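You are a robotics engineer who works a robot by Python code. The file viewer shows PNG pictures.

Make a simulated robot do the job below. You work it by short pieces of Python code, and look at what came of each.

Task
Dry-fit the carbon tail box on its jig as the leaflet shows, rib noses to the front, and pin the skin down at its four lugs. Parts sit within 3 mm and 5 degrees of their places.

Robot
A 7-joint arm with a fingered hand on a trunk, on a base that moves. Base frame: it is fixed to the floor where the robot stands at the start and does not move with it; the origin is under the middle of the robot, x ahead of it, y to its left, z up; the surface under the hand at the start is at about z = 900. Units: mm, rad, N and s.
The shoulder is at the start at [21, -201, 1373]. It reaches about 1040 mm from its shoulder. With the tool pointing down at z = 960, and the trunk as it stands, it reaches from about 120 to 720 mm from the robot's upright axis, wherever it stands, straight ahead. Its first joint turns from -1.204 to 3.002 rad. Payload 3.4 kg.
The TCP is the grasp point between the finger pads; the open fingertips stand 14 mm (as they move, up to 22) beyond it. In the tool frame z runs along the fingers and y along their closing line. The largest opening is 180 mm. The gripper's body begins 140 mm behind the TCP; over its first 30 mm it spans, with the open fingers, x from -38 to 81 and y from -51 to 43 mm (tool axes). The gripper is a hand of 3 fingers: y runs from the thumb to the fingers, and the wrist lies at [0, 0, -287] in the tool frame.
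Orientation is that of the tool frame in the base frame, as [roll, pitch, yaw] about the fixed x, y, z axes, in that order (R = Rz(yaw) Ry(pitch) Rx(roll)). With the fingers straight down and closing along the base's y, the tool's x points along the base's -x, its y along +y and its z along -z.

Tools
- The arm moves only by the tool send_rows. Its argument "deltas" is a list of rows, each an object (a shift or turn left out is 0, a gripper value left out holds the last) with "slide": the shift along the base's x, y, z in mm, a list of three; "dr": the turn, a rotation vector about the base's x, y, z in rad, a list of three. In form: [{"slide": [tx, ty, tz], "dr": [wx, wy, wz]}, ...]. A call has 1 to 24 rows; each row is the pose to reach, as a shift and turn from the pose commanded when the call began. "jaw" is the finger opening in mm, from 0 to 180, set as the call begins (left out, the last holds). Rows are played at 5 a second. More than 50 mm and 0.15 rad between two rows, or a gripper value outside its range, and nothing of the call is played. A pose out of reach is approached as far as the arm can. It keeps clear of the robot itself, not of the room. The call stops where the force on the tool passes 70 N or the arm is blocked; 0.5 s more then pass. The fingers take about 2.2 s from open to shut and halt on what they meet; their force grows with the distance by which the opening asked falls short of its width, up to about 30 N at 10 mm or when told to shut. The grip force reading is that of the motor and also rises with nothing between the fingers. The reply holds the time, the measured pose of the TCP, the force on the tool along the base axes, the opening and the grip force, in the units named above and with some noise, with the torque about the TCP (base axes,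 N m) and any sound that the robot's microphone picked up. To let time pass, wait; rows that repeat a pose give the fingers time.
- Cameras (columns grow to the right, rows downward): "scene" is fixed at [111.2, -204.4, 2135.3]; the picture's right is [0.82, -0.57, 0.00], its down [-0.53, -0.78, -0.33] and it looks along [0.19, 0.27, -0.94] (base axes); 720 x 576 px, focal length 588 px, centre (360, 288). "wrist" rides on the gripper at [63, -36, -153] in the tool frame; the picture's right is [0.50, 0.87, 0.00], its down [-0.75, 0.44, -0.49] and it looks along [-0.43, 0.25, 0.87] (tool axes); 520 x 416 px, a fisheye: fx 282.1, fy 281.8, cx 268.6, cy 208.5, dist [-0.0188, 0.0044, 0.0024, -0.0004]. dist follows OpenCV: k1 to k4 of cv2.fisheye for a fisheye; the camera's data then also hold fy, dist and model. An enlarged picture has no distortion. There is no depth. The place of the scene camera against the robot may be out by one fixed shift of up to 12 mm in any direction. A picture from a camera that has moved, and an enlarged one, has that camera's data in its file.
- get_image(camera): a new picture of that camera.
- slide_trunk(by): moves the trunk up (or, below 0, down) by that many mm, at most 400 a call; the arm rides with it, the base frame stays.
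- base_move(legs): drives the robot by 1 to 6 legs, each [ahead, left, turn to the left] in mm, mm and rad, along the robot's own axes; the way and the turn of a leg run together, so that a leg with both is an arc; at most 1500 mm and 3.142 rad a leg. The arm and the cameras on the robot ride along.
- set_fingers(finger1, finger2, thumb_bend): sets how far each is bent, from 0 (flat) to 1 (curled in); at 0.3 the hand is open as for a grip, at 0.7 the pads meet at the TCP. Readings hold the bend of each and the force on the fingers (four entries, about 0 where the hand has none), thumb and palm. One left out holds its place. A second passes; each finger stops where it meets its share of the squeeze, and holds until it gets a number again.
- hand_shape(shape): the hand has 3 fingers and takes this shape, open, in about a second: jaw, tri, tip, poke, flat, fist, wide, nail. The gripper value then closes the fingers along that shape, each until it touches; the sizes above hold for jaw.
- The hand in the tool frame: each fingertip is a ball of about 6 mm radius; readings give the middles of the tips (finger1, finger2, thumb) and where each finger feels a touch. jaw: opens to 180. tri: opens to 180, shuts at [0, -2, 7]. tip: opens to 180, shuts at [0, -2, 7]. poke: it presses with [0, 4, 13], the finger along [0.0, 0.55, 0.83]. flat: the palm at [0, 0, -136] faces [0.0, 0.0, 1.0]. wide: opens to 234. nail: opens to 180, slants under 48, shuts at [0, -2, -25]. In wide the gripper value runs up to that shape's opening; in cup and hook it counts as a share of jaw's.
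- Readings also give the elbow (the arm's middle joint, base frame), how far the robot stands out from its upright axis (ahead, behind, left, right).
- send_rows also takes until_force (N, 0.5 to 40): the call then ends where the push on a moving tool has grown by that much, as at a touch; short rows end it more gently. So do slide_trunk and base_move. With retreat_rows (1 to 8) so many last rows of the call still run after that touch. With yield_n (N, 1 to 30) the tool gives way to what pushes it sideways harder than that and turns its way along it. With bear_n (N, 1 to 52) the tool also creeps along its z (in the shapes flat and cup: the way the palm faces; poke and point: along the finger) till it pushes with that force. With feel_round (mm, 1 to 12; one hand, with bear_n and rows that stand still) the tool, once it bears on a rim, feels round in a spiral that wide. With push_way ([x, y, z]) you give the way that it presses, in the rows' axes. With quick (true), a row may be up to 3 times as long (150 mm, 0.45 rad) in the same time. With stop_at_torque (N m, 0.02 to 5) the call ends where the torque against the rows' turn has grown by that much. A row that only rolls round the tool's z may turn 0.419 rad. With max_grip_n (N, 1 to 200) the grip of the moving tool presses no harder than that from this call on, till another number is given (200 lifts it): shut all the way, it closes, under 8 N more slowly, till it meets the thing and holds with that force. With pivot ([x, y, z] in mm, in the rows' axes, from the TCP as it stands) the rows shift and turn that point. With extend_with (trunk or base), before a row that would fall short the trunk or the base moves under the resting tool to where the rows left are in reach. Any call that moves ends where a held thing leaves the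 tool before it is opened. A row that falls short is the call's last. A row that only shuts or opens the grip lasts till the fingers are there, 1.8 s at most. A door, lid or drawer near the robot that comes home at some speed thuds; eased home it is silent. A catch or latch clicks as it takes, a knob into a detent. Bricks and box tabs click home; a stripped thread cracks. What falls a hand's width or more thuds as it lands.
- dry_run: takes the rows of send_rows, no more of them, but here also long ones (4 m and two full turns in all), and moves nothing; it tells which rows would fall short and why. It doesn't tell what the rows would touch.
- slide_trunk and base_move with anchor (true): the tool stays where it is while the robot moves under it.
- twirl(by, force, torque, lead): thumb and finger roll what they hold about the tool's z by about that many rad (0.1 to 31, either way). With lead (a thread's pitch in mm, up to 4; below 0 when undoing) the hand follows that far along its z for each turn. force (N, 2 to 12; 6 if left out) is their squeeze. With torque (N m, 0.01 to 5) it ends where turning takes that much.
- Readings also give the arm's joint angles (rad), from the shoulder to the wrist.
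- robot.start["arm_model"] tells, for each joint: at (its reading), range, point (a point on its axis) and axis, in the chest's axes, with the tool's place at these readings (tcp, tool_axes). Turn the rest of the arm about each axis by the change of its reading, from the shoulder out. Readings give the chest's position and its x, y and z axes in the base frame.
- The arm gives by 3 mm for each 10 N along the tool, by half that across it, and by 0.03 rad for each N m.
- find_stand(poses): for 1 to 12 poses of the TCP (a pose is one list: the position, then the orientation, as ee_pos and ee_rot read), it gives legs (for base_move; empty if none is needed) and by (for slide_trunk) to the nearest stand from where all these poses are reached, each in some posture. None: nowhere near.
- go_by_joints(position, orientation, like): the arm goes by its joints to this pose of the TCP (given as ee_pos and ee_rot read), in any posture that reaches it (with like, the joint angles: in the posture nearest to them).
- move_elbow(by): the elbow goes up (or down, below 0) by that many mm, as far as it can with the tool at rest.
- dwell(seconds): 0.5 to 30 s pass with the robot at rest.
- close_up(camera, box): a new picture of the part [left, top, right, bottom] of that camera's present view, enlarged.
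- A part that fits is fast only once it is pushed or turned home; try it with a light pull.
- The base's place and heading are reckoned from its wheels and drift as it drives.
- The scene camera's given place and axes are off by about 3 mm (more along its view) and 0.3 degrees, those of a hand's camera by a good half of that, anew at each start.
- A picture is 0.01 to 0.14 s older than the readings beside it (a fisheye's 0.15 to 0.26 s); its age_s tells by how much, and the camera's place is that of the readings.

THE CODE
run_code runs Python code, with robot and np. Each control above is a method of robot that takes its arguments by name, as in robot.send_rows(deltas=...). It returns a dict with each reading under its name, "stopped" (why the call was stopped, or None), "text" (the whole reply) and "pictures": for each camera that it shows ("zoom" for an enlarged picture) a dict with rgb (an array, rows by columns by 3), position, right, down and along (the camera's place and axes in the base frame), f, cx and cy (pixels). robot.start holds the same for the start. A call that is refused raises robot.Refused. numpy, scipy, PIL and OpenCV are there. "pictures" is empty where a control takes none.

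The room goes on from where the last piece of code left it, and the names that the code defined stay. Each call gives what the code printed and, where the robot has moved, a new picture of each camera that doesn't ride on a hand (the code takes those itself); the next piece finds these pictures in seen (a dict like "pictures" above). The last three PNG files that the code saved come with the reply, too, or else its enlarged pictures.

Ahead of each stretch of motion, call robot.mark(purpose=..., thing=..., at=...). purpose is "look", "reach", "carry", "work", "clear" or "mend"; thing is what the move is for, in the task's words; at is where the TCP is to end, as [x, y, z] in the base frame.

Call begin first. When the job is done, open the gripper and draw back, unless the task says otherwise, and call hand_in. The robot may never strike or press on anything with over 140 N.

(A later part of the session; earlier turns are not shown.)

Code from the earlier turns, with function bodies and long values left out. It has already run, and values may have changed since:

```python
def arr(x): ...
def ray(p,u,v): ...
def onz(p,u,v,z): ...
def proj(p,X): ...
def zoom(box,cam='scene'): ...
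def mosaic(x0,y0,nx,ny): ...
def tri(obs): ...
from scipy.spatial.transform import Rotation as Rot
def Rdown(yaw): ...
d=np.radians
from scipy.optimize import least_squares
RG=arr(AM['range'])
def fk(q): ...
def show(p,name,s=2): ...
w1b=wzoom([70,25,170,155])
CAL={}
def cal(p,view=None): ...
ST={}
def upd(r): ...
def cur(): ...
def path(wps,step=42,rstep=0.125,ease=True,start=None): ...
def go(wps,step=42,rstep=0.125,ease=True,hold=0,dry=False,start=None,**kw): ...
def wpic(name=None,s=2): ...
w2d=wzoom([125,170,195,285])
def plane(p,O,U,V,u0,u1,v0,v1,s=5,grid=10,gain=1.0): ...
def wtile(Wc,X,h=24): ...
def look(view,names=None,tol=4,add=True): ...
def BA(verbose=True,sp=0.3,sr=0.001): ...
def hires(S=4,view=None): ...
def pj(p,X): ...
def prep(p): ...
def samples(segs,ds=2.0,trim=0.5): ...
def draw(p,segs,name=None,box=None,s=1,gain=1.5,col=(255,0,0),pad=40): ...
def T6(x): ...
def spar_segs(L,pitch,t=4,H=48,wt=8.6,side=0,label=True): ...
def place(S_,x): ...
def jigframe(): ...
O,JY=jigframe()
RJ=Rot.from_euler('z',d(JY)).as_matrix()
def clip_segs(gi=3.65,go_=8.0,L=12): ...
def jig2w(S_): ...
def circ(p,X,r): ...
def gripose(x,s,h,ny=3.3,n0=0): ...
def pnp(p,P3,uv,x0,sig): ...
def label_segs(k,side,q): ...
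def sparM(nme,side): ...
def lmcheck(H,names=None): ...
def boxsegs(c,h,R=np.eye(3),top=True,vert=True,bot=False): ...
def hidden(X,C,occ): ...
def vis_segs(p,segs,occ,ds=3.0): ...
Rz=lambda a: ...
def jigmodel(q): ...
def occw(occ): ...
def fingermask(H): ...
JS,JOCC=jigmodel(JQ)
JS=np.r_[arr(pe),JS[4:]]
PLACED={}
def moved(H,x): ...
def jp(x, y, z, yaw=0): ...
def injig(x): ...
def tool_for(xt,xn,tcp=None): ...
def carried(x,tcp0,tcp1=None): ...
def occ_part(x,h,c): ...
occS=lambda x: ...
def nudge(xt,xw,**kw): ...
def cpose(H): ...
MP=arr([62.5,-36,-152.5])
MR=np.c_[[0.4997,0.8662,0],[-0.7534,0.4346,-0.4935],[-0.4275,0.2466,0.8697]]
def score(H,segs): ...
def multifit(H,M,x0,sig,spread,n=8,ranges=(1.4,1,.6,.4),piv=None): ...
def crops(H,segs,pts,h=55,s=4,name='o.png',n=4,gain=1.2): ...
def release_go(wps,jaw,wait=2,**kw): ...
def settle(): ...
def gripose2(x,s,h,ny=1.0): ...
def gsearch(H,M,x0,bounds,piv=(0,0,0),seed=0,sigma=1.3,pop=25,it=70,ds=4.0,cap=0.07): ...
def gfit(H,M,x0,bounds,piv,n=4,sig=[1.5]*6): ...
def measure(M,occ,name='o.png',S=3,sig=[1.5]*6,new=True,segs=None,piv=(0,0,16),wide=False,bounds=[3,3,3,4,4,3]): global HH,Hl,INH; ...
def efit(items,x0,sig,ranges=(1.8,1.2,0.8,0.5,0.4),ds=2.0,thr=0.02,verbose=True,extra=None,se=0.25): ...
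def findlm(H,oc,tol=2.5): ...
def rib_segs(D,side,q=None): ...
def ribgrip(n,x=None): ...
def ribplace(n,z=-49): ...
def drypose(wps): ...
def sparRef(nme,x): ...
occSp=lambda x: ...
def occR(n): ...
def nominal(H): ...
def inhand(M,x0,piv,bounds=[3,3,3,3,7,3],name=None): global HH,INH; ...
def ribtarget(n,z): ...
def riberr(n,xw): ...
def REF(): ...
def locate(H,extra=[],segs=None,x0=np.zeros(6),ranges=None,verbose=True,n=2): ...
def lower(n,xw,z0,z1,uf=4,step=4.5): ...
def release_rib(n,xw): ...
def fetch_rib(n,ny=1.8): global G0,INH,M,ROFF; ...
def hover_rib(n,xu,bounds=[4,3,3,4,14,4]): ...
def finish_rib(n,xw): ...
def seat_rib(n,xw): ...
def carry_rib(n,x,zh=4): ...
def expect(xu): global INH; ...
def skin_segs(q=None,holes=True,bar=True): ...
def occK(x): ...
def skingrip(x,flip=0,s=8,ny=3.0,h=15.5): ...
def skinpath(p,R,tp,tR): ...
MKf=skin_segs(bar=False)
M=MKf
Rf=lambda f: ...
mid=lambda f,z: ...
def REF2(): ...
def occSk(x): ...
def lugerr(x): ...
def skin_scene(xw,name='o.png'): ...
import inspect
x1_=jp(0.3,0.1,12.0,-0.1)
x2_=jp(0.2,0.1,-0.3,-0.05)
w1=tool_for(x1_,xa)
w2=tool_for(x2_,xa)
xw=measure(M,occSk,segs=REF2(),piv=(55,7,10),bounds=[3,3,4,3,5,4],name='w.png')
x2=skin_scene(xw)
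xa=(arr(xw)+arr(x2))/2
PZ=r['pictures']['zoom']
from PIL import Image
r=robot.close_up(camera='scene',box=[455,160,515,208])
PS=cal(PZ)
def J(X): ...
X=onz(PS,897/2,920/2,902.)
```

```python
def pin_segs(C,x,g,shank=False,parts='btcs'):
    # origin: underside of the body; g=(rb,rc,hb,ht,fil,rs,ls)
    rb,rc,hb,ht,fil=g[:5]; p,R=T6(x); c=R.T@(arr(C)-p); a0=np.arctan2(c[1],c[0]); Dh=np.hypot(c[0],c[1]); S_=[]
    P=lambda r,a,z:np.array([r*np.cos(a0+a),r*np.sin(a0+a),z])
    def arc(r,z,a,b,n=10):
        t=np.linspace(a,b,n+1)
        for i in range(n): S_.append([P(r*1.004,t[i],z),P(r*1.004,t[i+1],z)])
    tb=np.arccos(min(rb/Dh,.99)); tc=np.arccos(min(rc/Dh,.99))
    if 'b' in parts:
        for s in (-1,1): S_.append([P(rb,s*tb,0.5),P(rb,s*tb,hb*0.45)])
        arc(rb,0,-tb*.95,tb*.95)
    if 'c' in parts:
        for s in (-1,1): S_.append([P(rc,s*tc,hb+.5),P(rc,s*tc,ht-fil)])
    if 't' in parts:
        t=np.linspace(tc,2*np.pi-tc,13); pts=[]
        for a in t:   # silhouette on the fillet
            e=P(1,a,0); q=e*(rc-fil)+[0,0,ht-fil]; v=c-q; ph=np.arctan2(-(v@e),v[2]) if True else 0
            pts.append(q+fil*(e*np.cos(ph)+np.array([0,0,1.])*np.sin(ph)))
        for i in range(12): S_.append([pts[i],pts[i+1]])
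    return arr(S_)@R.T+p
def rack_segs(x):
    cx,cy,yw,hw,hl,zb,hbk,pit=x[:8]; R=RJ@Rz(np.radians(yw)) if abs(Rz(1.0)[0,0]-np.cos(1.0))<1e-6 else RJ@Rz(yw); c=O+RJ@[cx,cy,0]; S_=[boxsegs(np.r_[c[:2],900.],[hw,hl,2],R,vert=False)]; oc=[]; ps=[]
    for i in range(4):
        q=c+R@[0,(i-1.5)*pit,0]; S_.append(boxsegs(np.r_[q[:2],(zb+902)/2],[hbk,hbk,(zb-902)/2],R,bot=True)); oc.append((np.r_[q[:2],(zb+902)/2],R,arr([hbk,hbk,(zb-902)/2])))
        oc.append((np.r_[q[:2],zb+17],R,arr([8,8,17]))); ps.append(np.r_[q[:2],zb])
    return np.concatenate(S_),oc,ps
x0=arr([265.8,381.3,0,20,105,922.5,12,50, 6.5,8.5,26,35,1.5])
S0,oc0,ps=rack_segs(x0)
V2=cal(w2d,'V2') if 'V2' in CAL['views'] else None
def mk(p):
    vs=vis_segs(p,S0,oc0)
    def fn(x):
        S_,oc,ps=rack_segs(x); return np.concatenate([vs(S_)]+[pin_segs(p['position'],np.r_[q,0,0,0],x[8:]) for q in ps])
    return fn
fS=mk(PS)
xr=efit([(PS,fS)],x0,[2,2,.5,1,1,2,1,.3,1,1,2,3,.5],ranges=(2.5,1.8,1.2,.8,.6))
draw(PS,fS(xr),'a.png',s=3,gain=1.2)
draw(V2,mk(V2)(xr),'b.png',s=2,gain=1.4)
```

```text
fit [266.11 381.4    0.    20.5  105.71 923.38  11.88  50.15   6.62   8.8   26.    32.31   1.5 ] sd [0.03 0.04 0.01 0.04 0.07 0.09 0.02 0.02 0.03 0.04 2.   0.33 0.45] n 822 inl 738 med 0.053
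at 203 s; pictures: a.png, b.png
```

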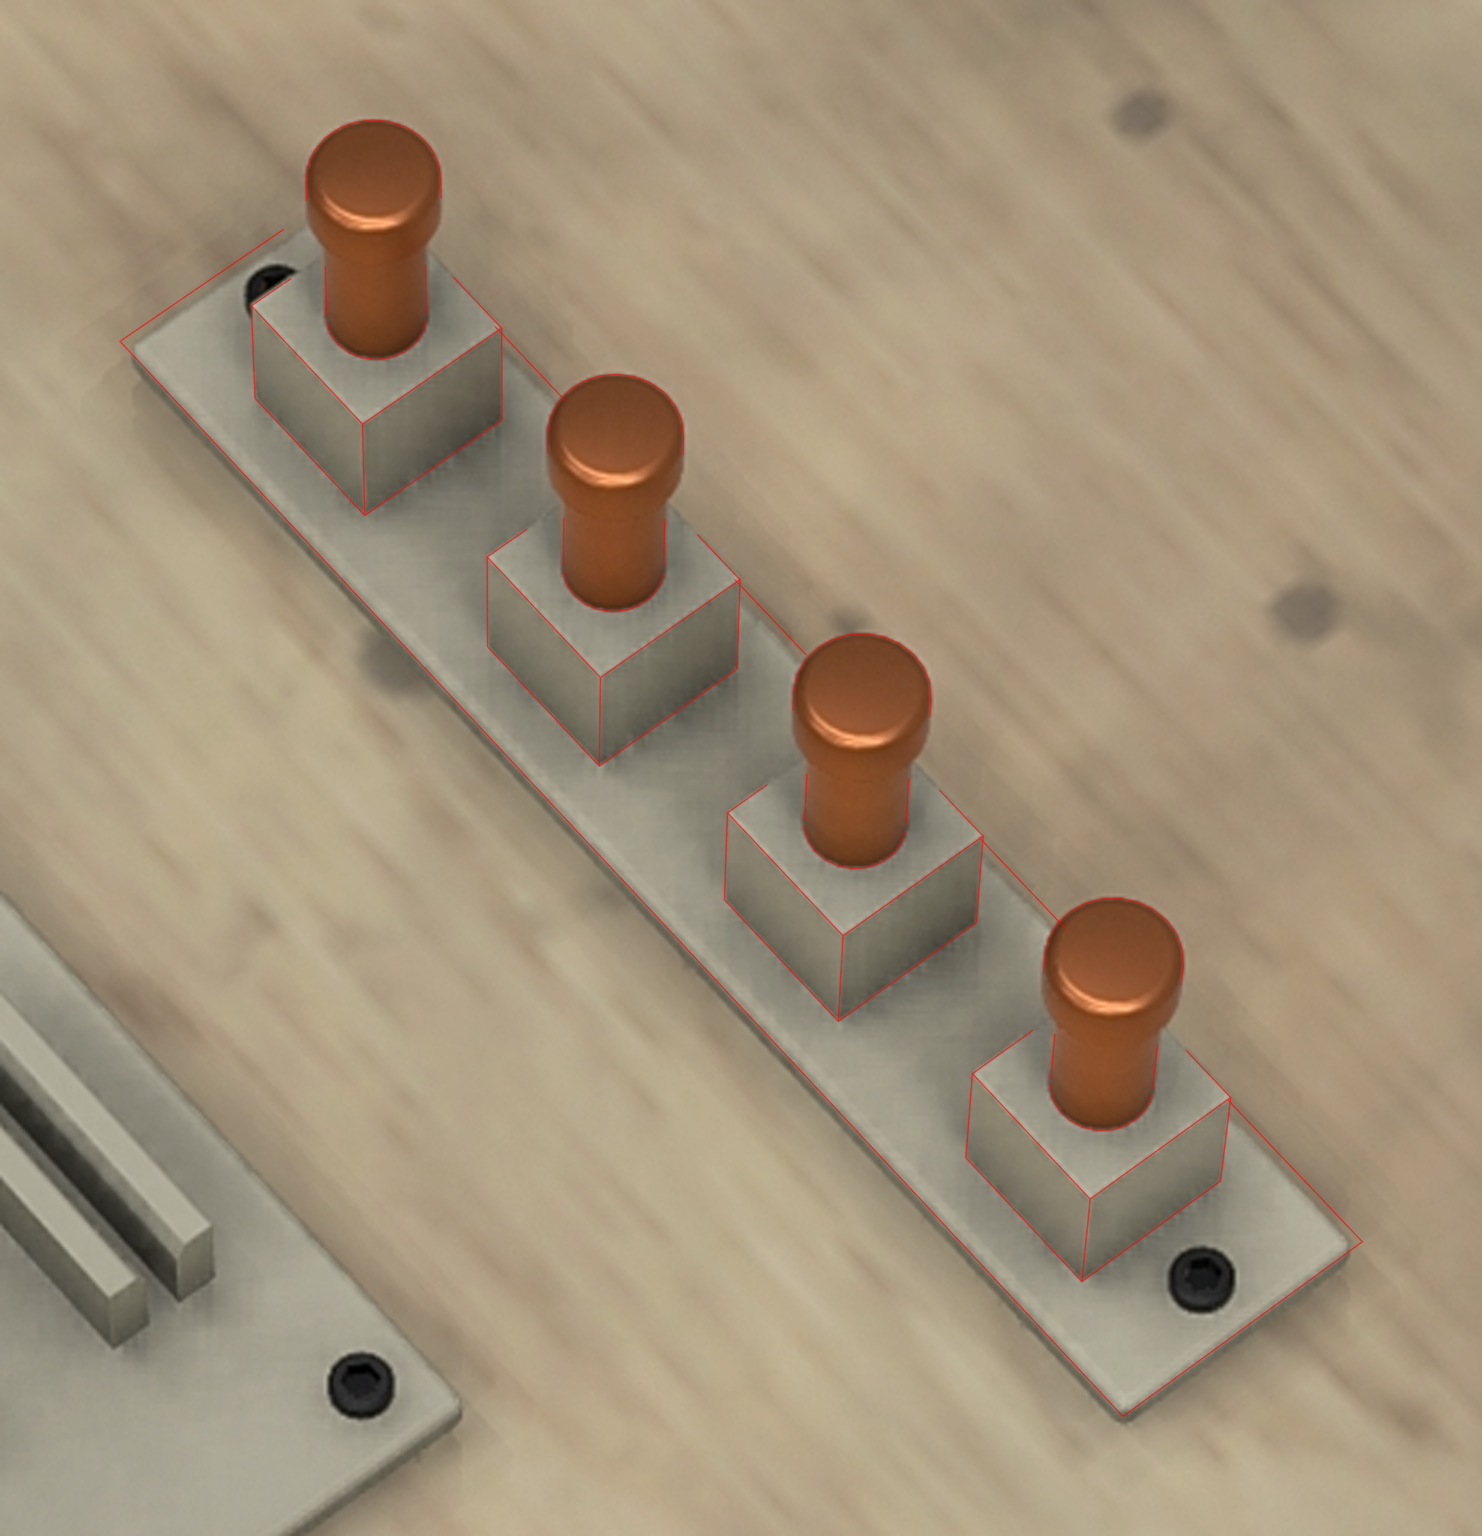

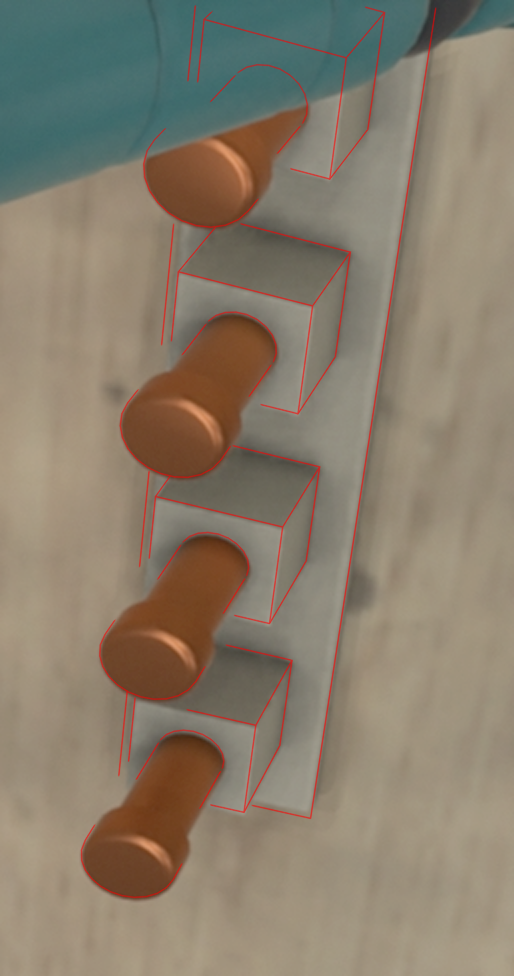

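```python
_,OCP,PINS=rack_segs(xr); PINS=[arr(q) for q in PINS]; print(PINS)
HOLE={k:O+RJ@[*v,2.0] for k,v in dict(FL=(0,178),FR=(0,-178),RL=(135,178),RR=(85,-178)).items()}
for yw in (216,186):
    R_=Rdown(d(yw))
    print(yw); drypose([(cur()[0]+[0,0,40],cur()[1]),(PINS[0]+[0,0,70],R_),(PINS[0]+[0,0,34],R_),(PINS[3]+[0,0,34],R_),(PINS[3]+[0,0,80],R_),(HOLE['FR']+[0,0,70],R_),(HOLE['FR']+[0,0,30],R_),(HOLE['RR']+[0,0,30],R_),(HOLE['FL']+[0,0,30],R_)])
print(ST['text'])
```

```text
[array([570.58, 357.24, 923.38]), array([565.44, 407.12, 923.38]), array([560.3 , 457.  , 923.38]), array([555.17, 506.88, 923.38])]
216
would fall short: row 6 (row 6: joint 2, 7 at its end (1 is at the shoulder); short by 86.0 mm and 0.0 rad; another posture of the arm reaches the last pose; with extend_with the robot looks for a place from which the rows are in reach)
fingertips at the last pose, as now bent (base frame): [[323.0, 202.0, 988.0], [318.0, 197.0, 990.0], [309.0, 215.0, 988.0]]
186
every row is in reach
fingertips at the last pose, as now bent (base frame): [[322.0, 200.0, 988.0], [315.0, 198.0, 990.0], [317.0, 218.0, 988.0]]
time: 202.8
ee_pos: [397.4, 42.5, 982.2]
ee_rot: [3.129, 0.022, 1.619]
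contact_force: [-0.2, 2.1, 0.8]
mean force: [-0.67, 0.92, 0.27]
moment: [0.0, -0.02, -0.01]
opening: 15.8
gripper_force: 15.8
shape: jaw
bend: [0.71, 0.71, 0.65]
finger forces: [18.6, 0.0, 0.0, 0.0, 17.0, 0.0]
fingertips: [[3.6, 2.9, 5.9], [-3.8, 4.4, 3.7], [-0.2, -15.6, 5.1]]
touch: [[2.1, 1.9, 5.9], -, [0.1, -12.8, 6.0]]
joint angles: [0.483, 2.381, -1.703, 2.204, -1.335, 0.412, -2.386]
elbow: [303.9, -70.5, 1598.6]
trunk travel left (down, up): [-477.0, 66.0]
robot x, y, heading: [-113.4, 209.4, 1.179]
stands out: [286.0, 278.0, 265.0, 642.0]
chest position: [-102.3, 207.2, 1370.0]
chest axes: [[0.3836, 0.9235, -0.0022], [-0.9235, 0.3836, 0.0056], [0.006, -0.0002, 1.0]]
at 203 s; pictures: scene
```

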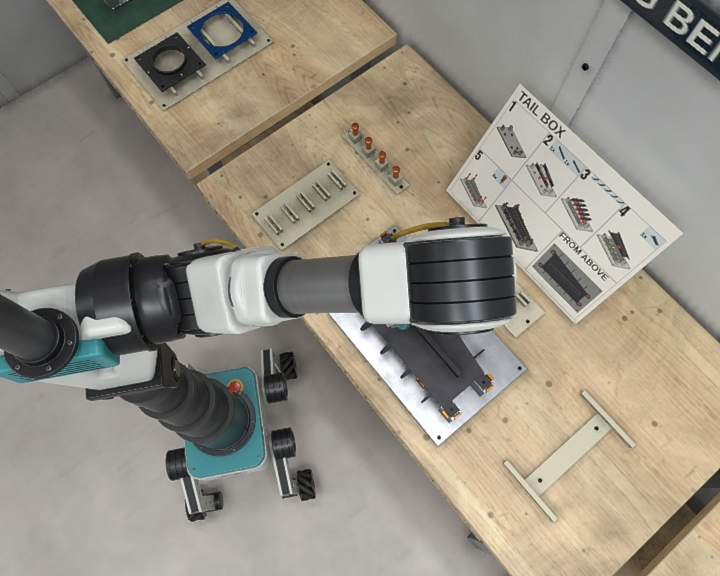

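```python
am=robot.start['arm_model']; print(am)
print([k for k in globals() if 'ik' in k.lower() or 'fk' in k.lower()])
```

```text
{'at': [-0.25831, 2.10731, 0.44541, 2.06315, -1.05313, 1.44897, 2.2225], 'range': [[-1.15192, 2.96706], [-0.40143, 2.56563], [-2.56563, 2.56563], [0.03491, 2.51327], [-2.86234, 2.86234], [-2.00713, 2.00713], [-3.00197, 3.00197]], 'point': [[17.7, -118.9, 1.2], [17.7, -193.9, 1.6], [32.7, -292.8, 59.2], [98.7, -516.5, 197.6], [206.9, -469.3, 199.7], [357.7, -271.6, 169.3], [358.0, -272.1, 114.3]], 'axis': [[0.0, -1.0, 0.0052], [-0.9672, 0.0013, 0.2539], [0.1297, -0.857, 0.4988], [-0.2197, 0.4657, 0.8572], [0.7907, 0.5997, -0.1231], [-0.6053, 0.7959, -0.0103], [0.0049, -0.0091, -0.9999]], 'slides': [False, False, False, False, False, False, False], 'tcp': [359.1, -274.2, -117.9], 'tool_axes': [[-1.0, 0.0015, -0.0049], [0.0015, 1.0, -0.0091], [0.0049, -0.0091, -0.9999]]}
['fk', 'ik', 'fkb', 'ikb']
at 203 s; pictures: none, as the robot has not moved
```

```python
CH=arr(ST['chest_position']) if 'chest_position' in ST else arr([-102.3,207.2,1370.]); RC=arr([[0.3836,0.9235,-0.0022],[-0.9235,0.3836,0.0056],[0.006,-0.0002,1.0]]).T
qn=arr([0.483,2.381,-1.703,2.204,-1.335,0.412,-2.386])
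def sweep(P,R,q3s=(-1.7,-1.3,-0.9,-0.5,-0.1,0.3)):
    q=qn.copy(); q[6]=-1.
    for q3 in q3s:
        def f(z):
            a,b,_=fk(z); return np.r_[RC@a+CH-P,300*Rot.from_matrix(RC@b@R.T).as_rotvec(),100*(z[2]-q3)]
        s=least_squares(f,q); q=s.x; a,b,pts=fk(q)
        print('   ',q,'err',round(np.linalg.norm(s.fun),1),'margin',np.minimum(q-RG[:,0],RG[:,1]-q).min().round(2),'elbow',(RC@pts[3]+CH).round())
for n,P in [('pin1',PINS[0]+[0,0,34]),('pin4',PINS[3]+[0,0,34]),('FR',HOLE['FR']+[0,0,34]),('RR',HOLE['RR']+[0,0,34]),('FL',HOLE['FL']+[0,0,34]),('RL',HOLE['RL']+[0,0,34])]:
    print(n); sweep(P,Rdown(d(186)))
```

```text
pin1
    [ 1.37  1.54 -1.7   1.49 -1.55  1.24 -0.56] err 0.0 margin 0.76 elbow [ 454.   40. 1358.]
    [ 0.99  1.54 -1.3   1.49 -1.56  1.26 -0.56] err 0.0 margin 0.75 elbow [ 453.   39. 1354.]
    [ 0.6   1.54 -0.9   1.49 -1.58  1.27 -0.56] err 0.0 margin 0.74 elbow [ 453.   37. 1350.]
    [ 0.23  1.52 -0.5   1.49 -1.6   1.3  -0.56] err 0.0 margin 0.71 elbow [ 451.   35. 1341.]
    [-0.06  1.43 -0.1   1.49 -1.7   1.4  -0.57] err 0.0 margin 0.61 elbow [ 446.   29. 1310.]
    [-0.02  1.05  0.3   1.52 -2.12  1.78 -0.7 ] err 0.0 margin 0.22 elbow [ 406.   45. 1186.]
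pin4
    [ 1.42  1.19 -1.7   1.23 -1.53  1.3  -0.46] err 0.0 margin 0.71 elbow [ 468.  174. 1340.]
    [ 1.15  1.18 -1.3   1.23 -1.68  1.4  -0.47] err 0.0 margin 0.6 elbow [ 464.  168. 1307.]
    [ 0.9   1.13 -0.9   1.23 -1.84  1.52 -0.49] err 0.0 margin 0.48 elbow [ 456.  165. 1270.]
    [ 0.68  1.03 -0.5   1.25 -2.04  1.67 -0.54] err 0.0 margin 0.34 elbow [ 441.  169. 1225.]
    [ 0.55  0.85 -0.1   1.28 -2.34  1.85 -0.66] err 0.0 margin 0.16 elbow [ 410.  188. 1168.]
    [ 0.53  0.57  0.3   1.36 -2.8   2.04 -0.91] err 0.0 margin -0.03 elbow [ 355.  238. 1111.]
FR
    [ 1.72  3.04 -1.7   1.95 -1.75  1.52 -1.57] err 0.0 margin -0.47 elbow [   7. -224. 1309.]
    [ 2.31  3.04 -1.3   1.99 -2.2   2.11 -1.84] err 0.0 margin -0.47 elbow [  38. -141. 1120.]
    [ 3.06  2.8  -0.9   2.2  -3.38  2.5  -2.89] err 0.0 margin -0.52 elbow [ 204.   45. 1019.]
    [ 3.33  2.65 -0.82  2.27 -3.81  2.39 -3.34] err 34.5 margin -0.95 elbow [ 285.  109. 1044.]
    [ 3.34  2.63 -0.75  2.27 -3.8   2.38 -3.39] err 71.3 margin -0.94 elbow [ 290.  107. 1047.]
    [ 3.35  2.61 -0.69  2.27 -3.79  2.37 -3.44] err 108.0 margin -0.93 elbow [ 297.  105. 1051.]
RR
    [ 1.75  2.81 -1.7   1.77 -1.75  1.53 -1.52] err 0.0 margin -0.24 elbow [  95. -231. 1305.]
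    [ 2.47  2.82 -1.3   1.84 -2.42  2.19 -1.9 ] err 0.0 margin -0.25 elbow [ 135. -120. 1098.]
    [ 3.39  2.59 -1.02  2.09 -3.83  2.32 -3.11] err 12.4 margin -0.97 elbow [ 315.  118. 1063.]
    [ 3.39  2.57 -0.96  2.09 -3.81  2.31 -3.15] err 49.7 margin -0.95 elbow [ 317.  114. 1065.]
    [ 3.39  2.56 -0.91  2.08 -3.8   2.31 -3.18] err 87.0 margin -0.94 elbow [ 320.  111. 1068.]
    [ 3.39  2.54 -0.85  2.08 -3.8   2.3  -3.23] err 124.2 margin -0.93 elbow [ 324.  108. 1071.]
FL
    [ 1.3   2.09 -1.7   2.43 -1.77  1.23 -0.13] err 0.0 margin 0.08 elbow [ 346. -131. 1410.]
    [ 0.68  2.1  -1.3   2.43 -1.71  0.92 -0.05] err 0.0 margin 0.08 elbow [ 368.  -75. 1505.]
    [-0.07  2.32 -0.9   2.43 -1.63  0.41  0.04] err 0.0 margin 0.08 elbow [ 374.   68. 1612.]
    [-0.6   2.72 -0.53  2.63 -3.08  0.21  1.91] err 3.8 margin -0.22 elbow [ 327.  282. 1639.]
    [-0.67  2.77 -0.44  2.64 -3.02  0.26  1.96] err 38.8 margin -0.21 elbow [ 317.  314. 1630.]
    [-0.73  2.82 -0.35  2.66 -2.95  0.32  1.99] err 74.0 margin -0.26 elbow [ 306.  342. 1620.]
RL
    [ 1.39  2.01 -1.7   2.04 -1.64  1.28 -0.46] err 0.0 margin 0.47 elbow [ 366. -114. 1390.]
    [ 0.73  2.04 -1.3   2.04 -1.47  0.97 -0.47] err 0.0 margin 0.47 elbow [ 379.  -71. 1484.]
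    [-0.09  2.29 -0.98  2.08 -0.98  0.44 -0.74] err 9.1 margin 0.28 elbow [ 383.   67. 1600.]
    [-0.15  2.27 -0.86  2.06 -1.1   0.51 -0.56] err 42.8 margin 0.3 elbow [ 392.   80. 1592.]
    [-0.2   2.24 -0.74  2.05 -1.22  0.59 -0.4 ] err 76.5 margin 0.33 elbow [ 402.   90. 1581.]
    [-0.25  2.18 -0.6   2.03 -1.33  0.71 -0.26] err 109.7 margin 0.39 elbow [ 414.   94. 1562.]
at 203 s; pictures: none, as the robot has not moved
```

```python
def sweep1(P,R,q1s=(1.4,1.0,0.7,0.5,0.3,0.1,-0.1)):
    q=qn.copy(); q[6]=-1.; q[0]=1.4
    for q1 in q1s:
        def f(z):
            a,b,_=fk(z); return np.r_[RC@a+CH-P,300*Rot.from_matrix(RC@b@R.T).as_rotvec(),100*(z[0]-q1)]
        s=least_squares(f,q); q=s.x; a,b,pts=fk(q)
        print('   ',q,'err',round(np.linalg.norm(s.fun),1),'margin',np.minimum(q-RG[:,0],RG[:,1]-q).min().round(2),'elbow',(RC@pts[3]+CH).round())
for n,P in [('FR',HOLE['FR']+[0,0,34]),('FRup',HOLE['FR']+[0,0,70]),('RR',HOLE['RR']+[0,0,34]),('RRup',HOLE['RR']+[0,0,70])]:
    print(n); sweep1(P,Rdown(d(186)))
```

```text
FR
    [ 1.4   2.95 -1.9   1.95 -1.54  1.17 -1.54] err 0.0 margin -0.39 elbow [  36. -230. 1424.]
    [ 1.    2.79 -2.13  1.96 -1.2   0.72 -1.65] err 0.0 margin -0.22 elbow [ 114. -193. 1546.]
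    [ 0.7   2.63 -2.28  2.02 -0.7   0.39 -2.04] err 0.0 margin -0.07 elbow [ 191. -138. 1605.]
    [ 0.5   2.53 -2.34  2.15  0.01  0.22 -2.69] err 0.0 margin 0.03 elbow [ 241.  -94. 1625.]
    [ 0.3   2.45 -2.24  2.3   0.96  0.18 -3.53] err 0.0 margin -0.53 elbow [ 289.  -47. 1632.]
    [ 0.1   2.36 -2.15  2.33  1.34  0.31 -3.81] err 0.0 margin -0.81 elbow [ 335.   -1. 1622.]
    [-0.1   2.29 -2.07  2.33  1.46  0.47 -3.88] err 0.0 margin -0.88 elbow [ 372.   38. 1602.]
FRup
    [ 1.4   2.99 -1.81  1.97 -1.51  1.27 -1.55] err 0.0 margin -0.43 elbow [  23. -228. 1427.]
    [ 1.    2.86 -2.04  1.98 -1.19  0.83 -1.67] err 0.0 margin -0.3 elbow [  87. -190. 1554.]
    [ 0.7   2.73 -2.2   2.03 -0.77  0.51 -1.98] err 0.0 margin -0.17 elbow [ 157. -136. 1620.]
    [ 0.5   2.64 -2.28  2.12 -0.26  0.34 -2.44] err 0.0 margin -0.07 elbow [ 208.  -91. 1646.]
    [ 0.3   2.55 -2.28  2.26  0.47  0.27 -3.1 ] err 0.0 margin -0.1 elbow [ 258.  -43. 1657.]
    [ 0.1   2.47 -2.2   2.33  1.01  0.34 -3.55] err 0.0 margin -0.55 elbow [ 307.    6. 1651.]
    [-0.1   2.38 -2.12  2.34  1.25  0.49 -3.72] err 0.0 margin -0.72 elbow [ 350.   49. 1631.]
RR
    [ 1.4   2.73 -1.87  1.77 -1.48  1.18 -1.51] err 0.0 margin -0.17 elbow [ 121. -232. 1419.]
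    [ 1.    2.61 -2.04  1.79 -1.1   0.78 -1.64] err 0.0 margin -0.04 elbow [ 182. -189. 1529.]
    [ 0.7   2.5  -2.14  1.85 -0.65  0.51 -1.96] err 0.0 margin 0.06 elbow [ 238. -134. 1583.]
    [ 0.5   2.44 -2.17  1.93 -0.19  0.38 -2.34] err 0.0 margin 0.13 elbow [ 276.  -91. 1604.]
    [ 0.3   2.38 -2.15  2.04  0.36  0.32 -2.82] err 0.0 margin 0.18 elbow [ 311.  -46. 1613.]
    [ 0.1   2.33 -2.07  2.11  0.83  0.36 -3.21] err 0.0 margin -0.21 elbow [ 345.   -2. 1611.]
    [-0.1   2.28 -1.98  2.14  1.11  0.45 -3.42] err 0.0 margin -0.41 elbow [ 375.   39. 1599.]
RRup
    [ 1.4   2.77 -1.78  1.78 -1.47  1.27 -1.51] err 0.0 margin -0.2 elbow [ 110. -232. 1423.]
    [ 1.    2.67 -1.96  1.81 -1.11  0.88 -1.64] err 0.0 margin -0.11 elbow [ 160. -190. 1539.]
    [ 0.7   2.59 -2.07  1.86 -0.7   0.61 -1.91] err 0.0 margin -0.02 elbow [ 212. -134. 1599.]
    [ 0.5   2.52 -2.12  1.92 -0.31  0.47 -2.23] err 0.0 margin 0.04 elbow [ 249.  -90. 1624.]
    [ 0.3   2.47 -2.13  2.02  0.17  0.4  -2.65] err 0.0 margin 0.1 elbow [ 287.  -43. 1636.]
    [ 0.1   2.41 -2.08  2.1   0.63  0.42 -3.04] err 0.0 margin -0.04 elbow [ 323.    4. 1636.]
    [-0.1   2.36 -2.02  2.14  0.95  0.5  -3.29] err 0.0 margin -0.29 elbow [ 356.   48. 1624.]
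at 203 s; pictures: none, as the robot has not moved
```

```python
BASE=arr([-113.4,209.4,0]); H0=1.179
def best(P,R,dh=0,dz=0,dxy=(0,0)):
    Rb=Rot.from_euler('z',dh).as_matrix(); ch=BASE+Rb@(CH-BASE)+[dxy[0],dxy[1],dz]; rc=Rb@RC; out=[]
    q=arr([1.4,2,-1.7,1.8,-1.5,1.2,-1])
    for q1 in (1.4,1.2,1.0,0.8,0.6,0.4,0.2):
        def f(z):
            a,b,_=fk(z); return np.r_[rc@a+ch-P,300*Rot.from_matrix(rc@b@R.T).as_rotvec(),100*(z[0]-q1)]
        s=least_squares(f,q); q=s.x
        out.append((round(min(np.minimum(q-RG[:,0],RG[:,1]-q).min(),abs(q[5])-0.1)-np.linalg.norm(s.fun)/10,2),q.copy()))
    return max(out,key=lambda o:o[0])
TG=dict(pin1=PINS[0]+[0,0,34],pin4=PINS[3]+[0,0,34],FR=HOLE['FR']+[0,0,34],FRup=HOLE['FR']+[0,0,65],RR=HOLE['RR']+[0,0,34],FL=HOLE['FL']+[0,0,34],RL=HOLE['RL']+[0,0,34])
for dh,dz in [(0,0),(0,60),(-.2,0),(-.4,0),(-.6,0),(-.4,60)]:
    print(dh,dz,{k:float(best(P,Rdown(d(186)),dh,dz)[0]) for k,P in TG.items()})
print(best(TG['FR'],Rdown(d(186)),0,60),best(TG['FR'],Rdown(d(186)),-.4,0))
```

```text
0 0 {'pin1': 0.76, 'pin4': 0.7, 'FR': -0.02, 'FRup': -0.01, 'RR': 0.16, 'FL': 0.08, 'RL': 0.47}
0 60 {'pin1': 0.9, 'pin4': 0.77, 'FR': 0.06, 'FRup': 0.07, 'RR': 0.18, 'FL': 0.15, 'RL': 0.53}
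-0.2 0 {'pin1': 0.71, 'pin4': 0.66, 'FR': 0.12, 'FRup': 0.06, 'RR': 0.22, 'FL': 0.15, 'RL': 0.55}
-0.4 0 {'pin1': 0.66, 'pin4': 0.62, 'FR': 0.23, 'FRup': 0.16, 'RR': 0.4, 'FL': 0.25, 'RL': 0.62}
-0.6 0 {'pin1': 0.63, 'pin4': 0.46, 'FR': 0.48, 'FRup': 0.45, 'RR': 0.67, 'FL': 0.36, 'RL': 0.57}
-0.4 60 {'pin1': 0.75, 'pin4': 0.69, 'FR': 0.37, 'FRup': 0.3, 'RR': 0.5, 'FL': 0.31, 'RL': 0.7}
(np.float64(0.06), array([ 0.8 ,  2.5 , -2.38,  1.96, -0.74,  0.29, -1.99])) (np.float64(0.23), array([ 0.8 ,  2.34, -1.68,  2.02, -1.29,  0.76, -1.37]))
at 203 s; pictures: none, as the robot has not moved
```

```python
RP=Rdown(d(186)); p0,R0=cur()
ZG=28.0+7-1.0   # TCP above the body's underside: ball centres at mid cap
up=(p0+[0,0,34],R0)
robot.mark(purpose='clear',thing='skin',at=[float(v) for v in up[0]])
hv=PINS[0]+[2,-0.5,ZG+30]
wps=[up,(PINS[0]*[1,1,0]+[-14,-25,1012],Rdown(d(192))),(hv,RP)]
print(len(path(wps,step=42,rstep=.13)))
r=release_go([up],jaw=38,step=16)
robot.mark(purpose='reach',thing='pin 1',at=[float(v) for v in PINS[0]+[0,0,ZG]])
r=go(wps[1:],step=42,rstep=.125)
settle()
H=hires(S=3); H1=H
Hn=nominal(H)
S0,oc0,ps=rack_segs(xr)
draw(Hn,np.r_[vis_segs(Hn,S0,oc0)(S0),np.concatenate([pin_segs(Hn['position'],np.r_[q,0,0,0],xr[8:]) for q in ps])],'a.png',box=[0,0,1560,1248],gain=1.2)
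J3=cal(mosaic(300,190,2,3)); xs=skin_scene(jp(0,0,2,0),name='b.png')
```

```text
15
t 205.2 pos [ 399.1   41.  1014.8] yaw 272.95 z-axis*1e3 [ 12.75 -22.37] F [-0.4, -0.3, 0.2] M [-0.03, -0.04, 0.0] open 37.6 grip 0.0 stopped None
    finger forces: [0.0, 0.0, 0.0, 0.0, 0.0, 0.0]
    fingertips: [[22.8, 13.1, 7.6], [-23.1, 12.8, 7.5], [0.7, -25.7, 7.4]]
    joint angles: [0.532, 2.48, -1.684, 2.234, -1.253, 0.497, -2.487]
    joints allow a turn about the tool's z of: [6.283, -0.524]
t 209.2 pos [571.6 357.5 988.1] yaw 186.24 z-axis*1e3 [-6.14  0.93] F [0.6, 0.6, -1.1] M [0.03, -0.02, 0.02] open 37.7 grip 0.0 stopped None
    finger forces: [0.0, 0.1, 0.0, 0.0, 0.0, 0.1]
    fingertips: [[22.8, 13.1, 7.6], [-22.4, 12.5, 7.3], [0.7, -25.7, 7.4]]
    joint angles: [-0.548, 2.231, -0.476, 1.62, -0.639, 0.646, -0.915]
    joints allow a turn about the tool's z of: [4.538, -2.443]
t 209.7 pos [571.6 357.3 988.1] yaw 186.24 z-axis*1e3 [-6.14  0.93] F [0.1, -0.3, -0.4] M [0.0, -0.01, -0.02] open 37.7 grip 0.1 stopped None
    mean force: [0.21, -0.2, 0.22]
    finger forces: [0.1, 0.1, 0.0, 0.1, 0.0, 0.0]
    fingertips: [[22.8, 13.1, 7.6], [-22.4, 12.5, 7.3], [0.7, -25.7, 7.4]]
    joint angles: [-0.548, 2.231, -0.476, 1.62, -0.641, 0.646, -0.915]
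scene says [-0.33 -0.05  2.47  0.05 -0.87  0.01]
at 210 s; pictures: scene, a.png, b.png
```

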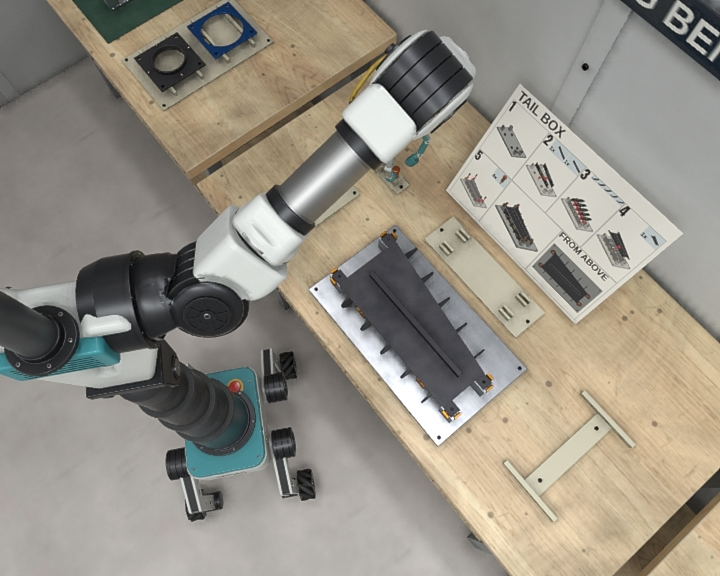

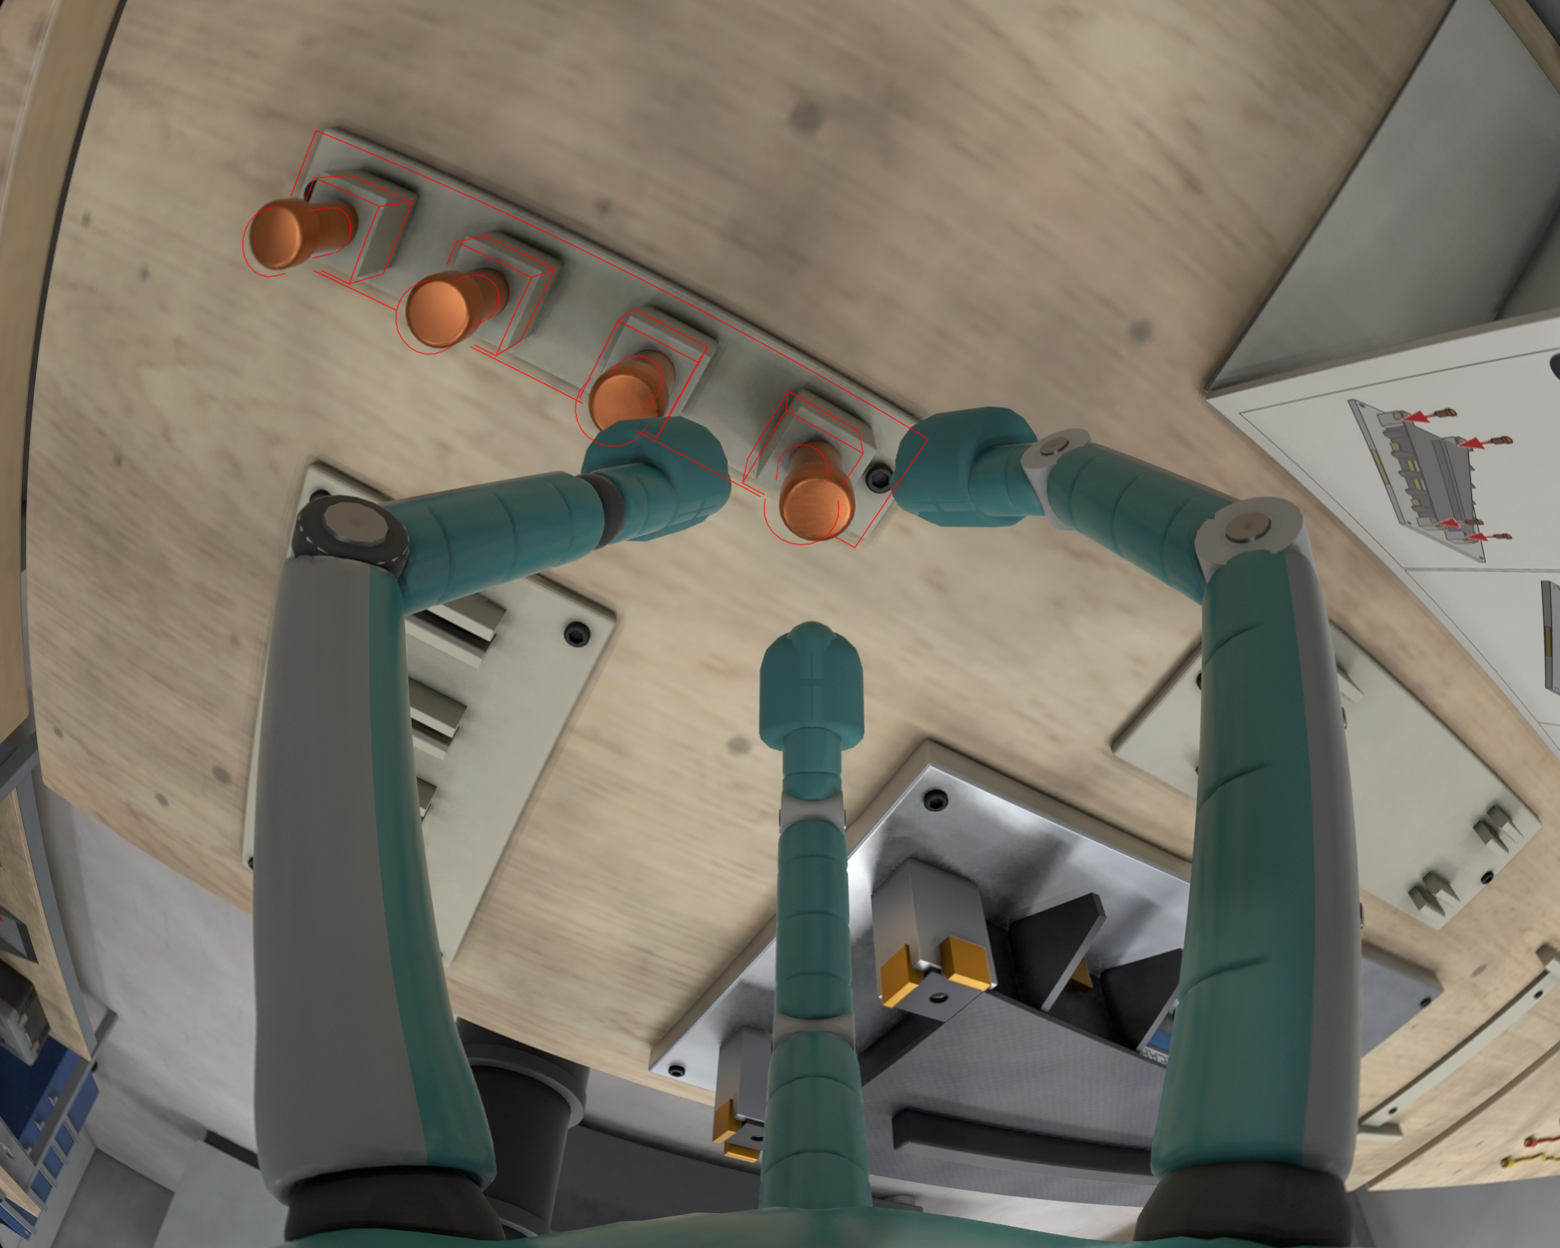

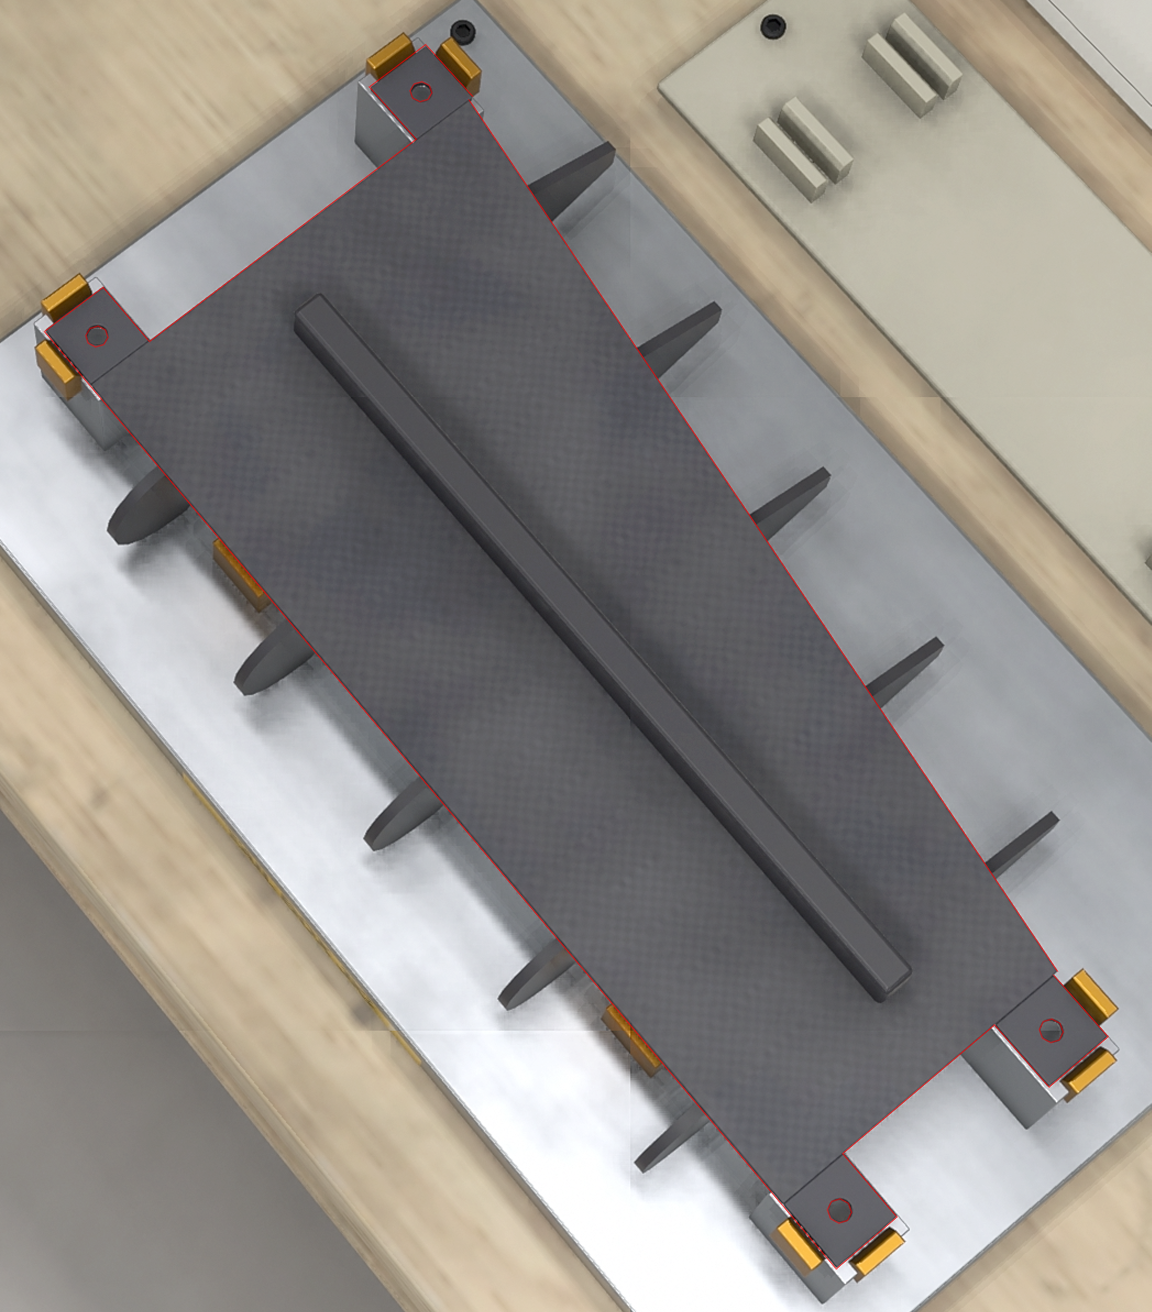

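```python
def rackref(H):
    S0,oc0,ps=rack_segs(xr); S0=S0[4:]
    return np.r_[vis_segs(H,S0,oc0)(S0),np.concatenate([pin_segs(H['position'],np.r_[q,0,0,0],xr[8:]) for i,q in enumerate(ps) if i in INRACK])]
INRACK={0,1,2,3}
def seen_tcp(Hl):
    P_,R_=cpose(Hl); Rt=R_@MR.T; return P_-Rt@MP,Rt
def locrack(H,b=[6,6,4,.6,.6,.6],name='a.png'):
    Hn=nominal(H); prep(Hn); Sv=rackref(Hn); C=Hn['position']
    Sj=jig2w(JS); Sj=vis_segs(Hn,Sj,occw(JOCC)+[o for v in PLACED.values() for o in v[1]])(Sj)
    tf=lambda X,x:(X-C-x[:3])@Rot.from_rotvec(np.radians(x[3:6])).as_matrix()+C
    best=None
    for k in range(2):
        xg,s_=gsearch(Hn,Sv,np.zeros(6),b,piv=cur()[0],seed=k,pop=16,it=50,ds=3,sigma=1.6)
        pg,Rg=T6(xg); x=np.r_[Rg.T@(C-pg)-C,np.degrees(Rot.from_matrix(Rg.T).as_rotvec())]
        x=efit([(Hn,lambda x:tf(Sv,x))],x,[2,2,2,.3,.3,.3],ranges=(.8,.6,.5),ds=2,verbose=False); s_=score(Hn,tf(Sv,x))
        if best is None or s_>best[0]: best=(s_,x)
    x=best[1]; oc=occw(JOCC)+[o for v in PLACED.values() for o in v[1]]+OCP; L_=findlm(moved(Hn,x),oc,tol=2.5); ex=None
    if L_:
        XL=arr([l[1] for l in L_]); UL=arr([l[2] for l in L_]); WL=arr([l[3] for l in L_])[:,None]
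        ex=lambda x:((pj(Hn,tf(XL,x))-UL)*WL).ravel()
    print([l[0] for l in L_])
    x=efit([(Hn,lambda x:tf(Sv,x))],x,[2,2,2,.3,.3,.3],ranges=(.7,.5,.5),ds=2,extra=ex,se=0.35)
    Hl=moved(Hn,x); tl,Rt=seen_tcp(Hl); p,R=cur()
    print('seen tcp',tl,'seen-read',tl-p,np.degrees(Rot.from_matrix(Rt@R.T).as_rotvec()))
    if name: draw(Hl,np.r_[Sv,Sj],name,box=[0,0,1560,1248],gain=1.2)
    return Hl
XSK=jp(-0.3,-0.05,2.0,0)
PLACED['skin']=(place(MKf,XSK),occSk(XSK))
H1l=locrack(H1)
r=robot.close_up(camera='wrist',box=[283,300,343,348]); Image.fromarray(r['pictures']['zoom']['rgb']).resize((1040,1040*r['pictures']['zoom']['rgb'].shape[0]//r['pictures']['zoom']['rgb'].shape[1])).save('b.png')
```

```text
['k5', 'k6', 'k7', 'k10']
fit [-1.96  3.77 -1.07 -0.46  0.33  0.09] sd [0.16 0.31 0.13 0.07 0.04 0.02] n 619 inl 388 med 0.182 [0.08 0.13 0.04 0.05 0.11 0.53 0.05 0.81]
seen tcp [569.98 359.9  986.8 ] seen-read [-1.62  2.6  -1.3 ] [-0.27  0.06  0.14]
at 210 s; pictures: a.png, b.png
```

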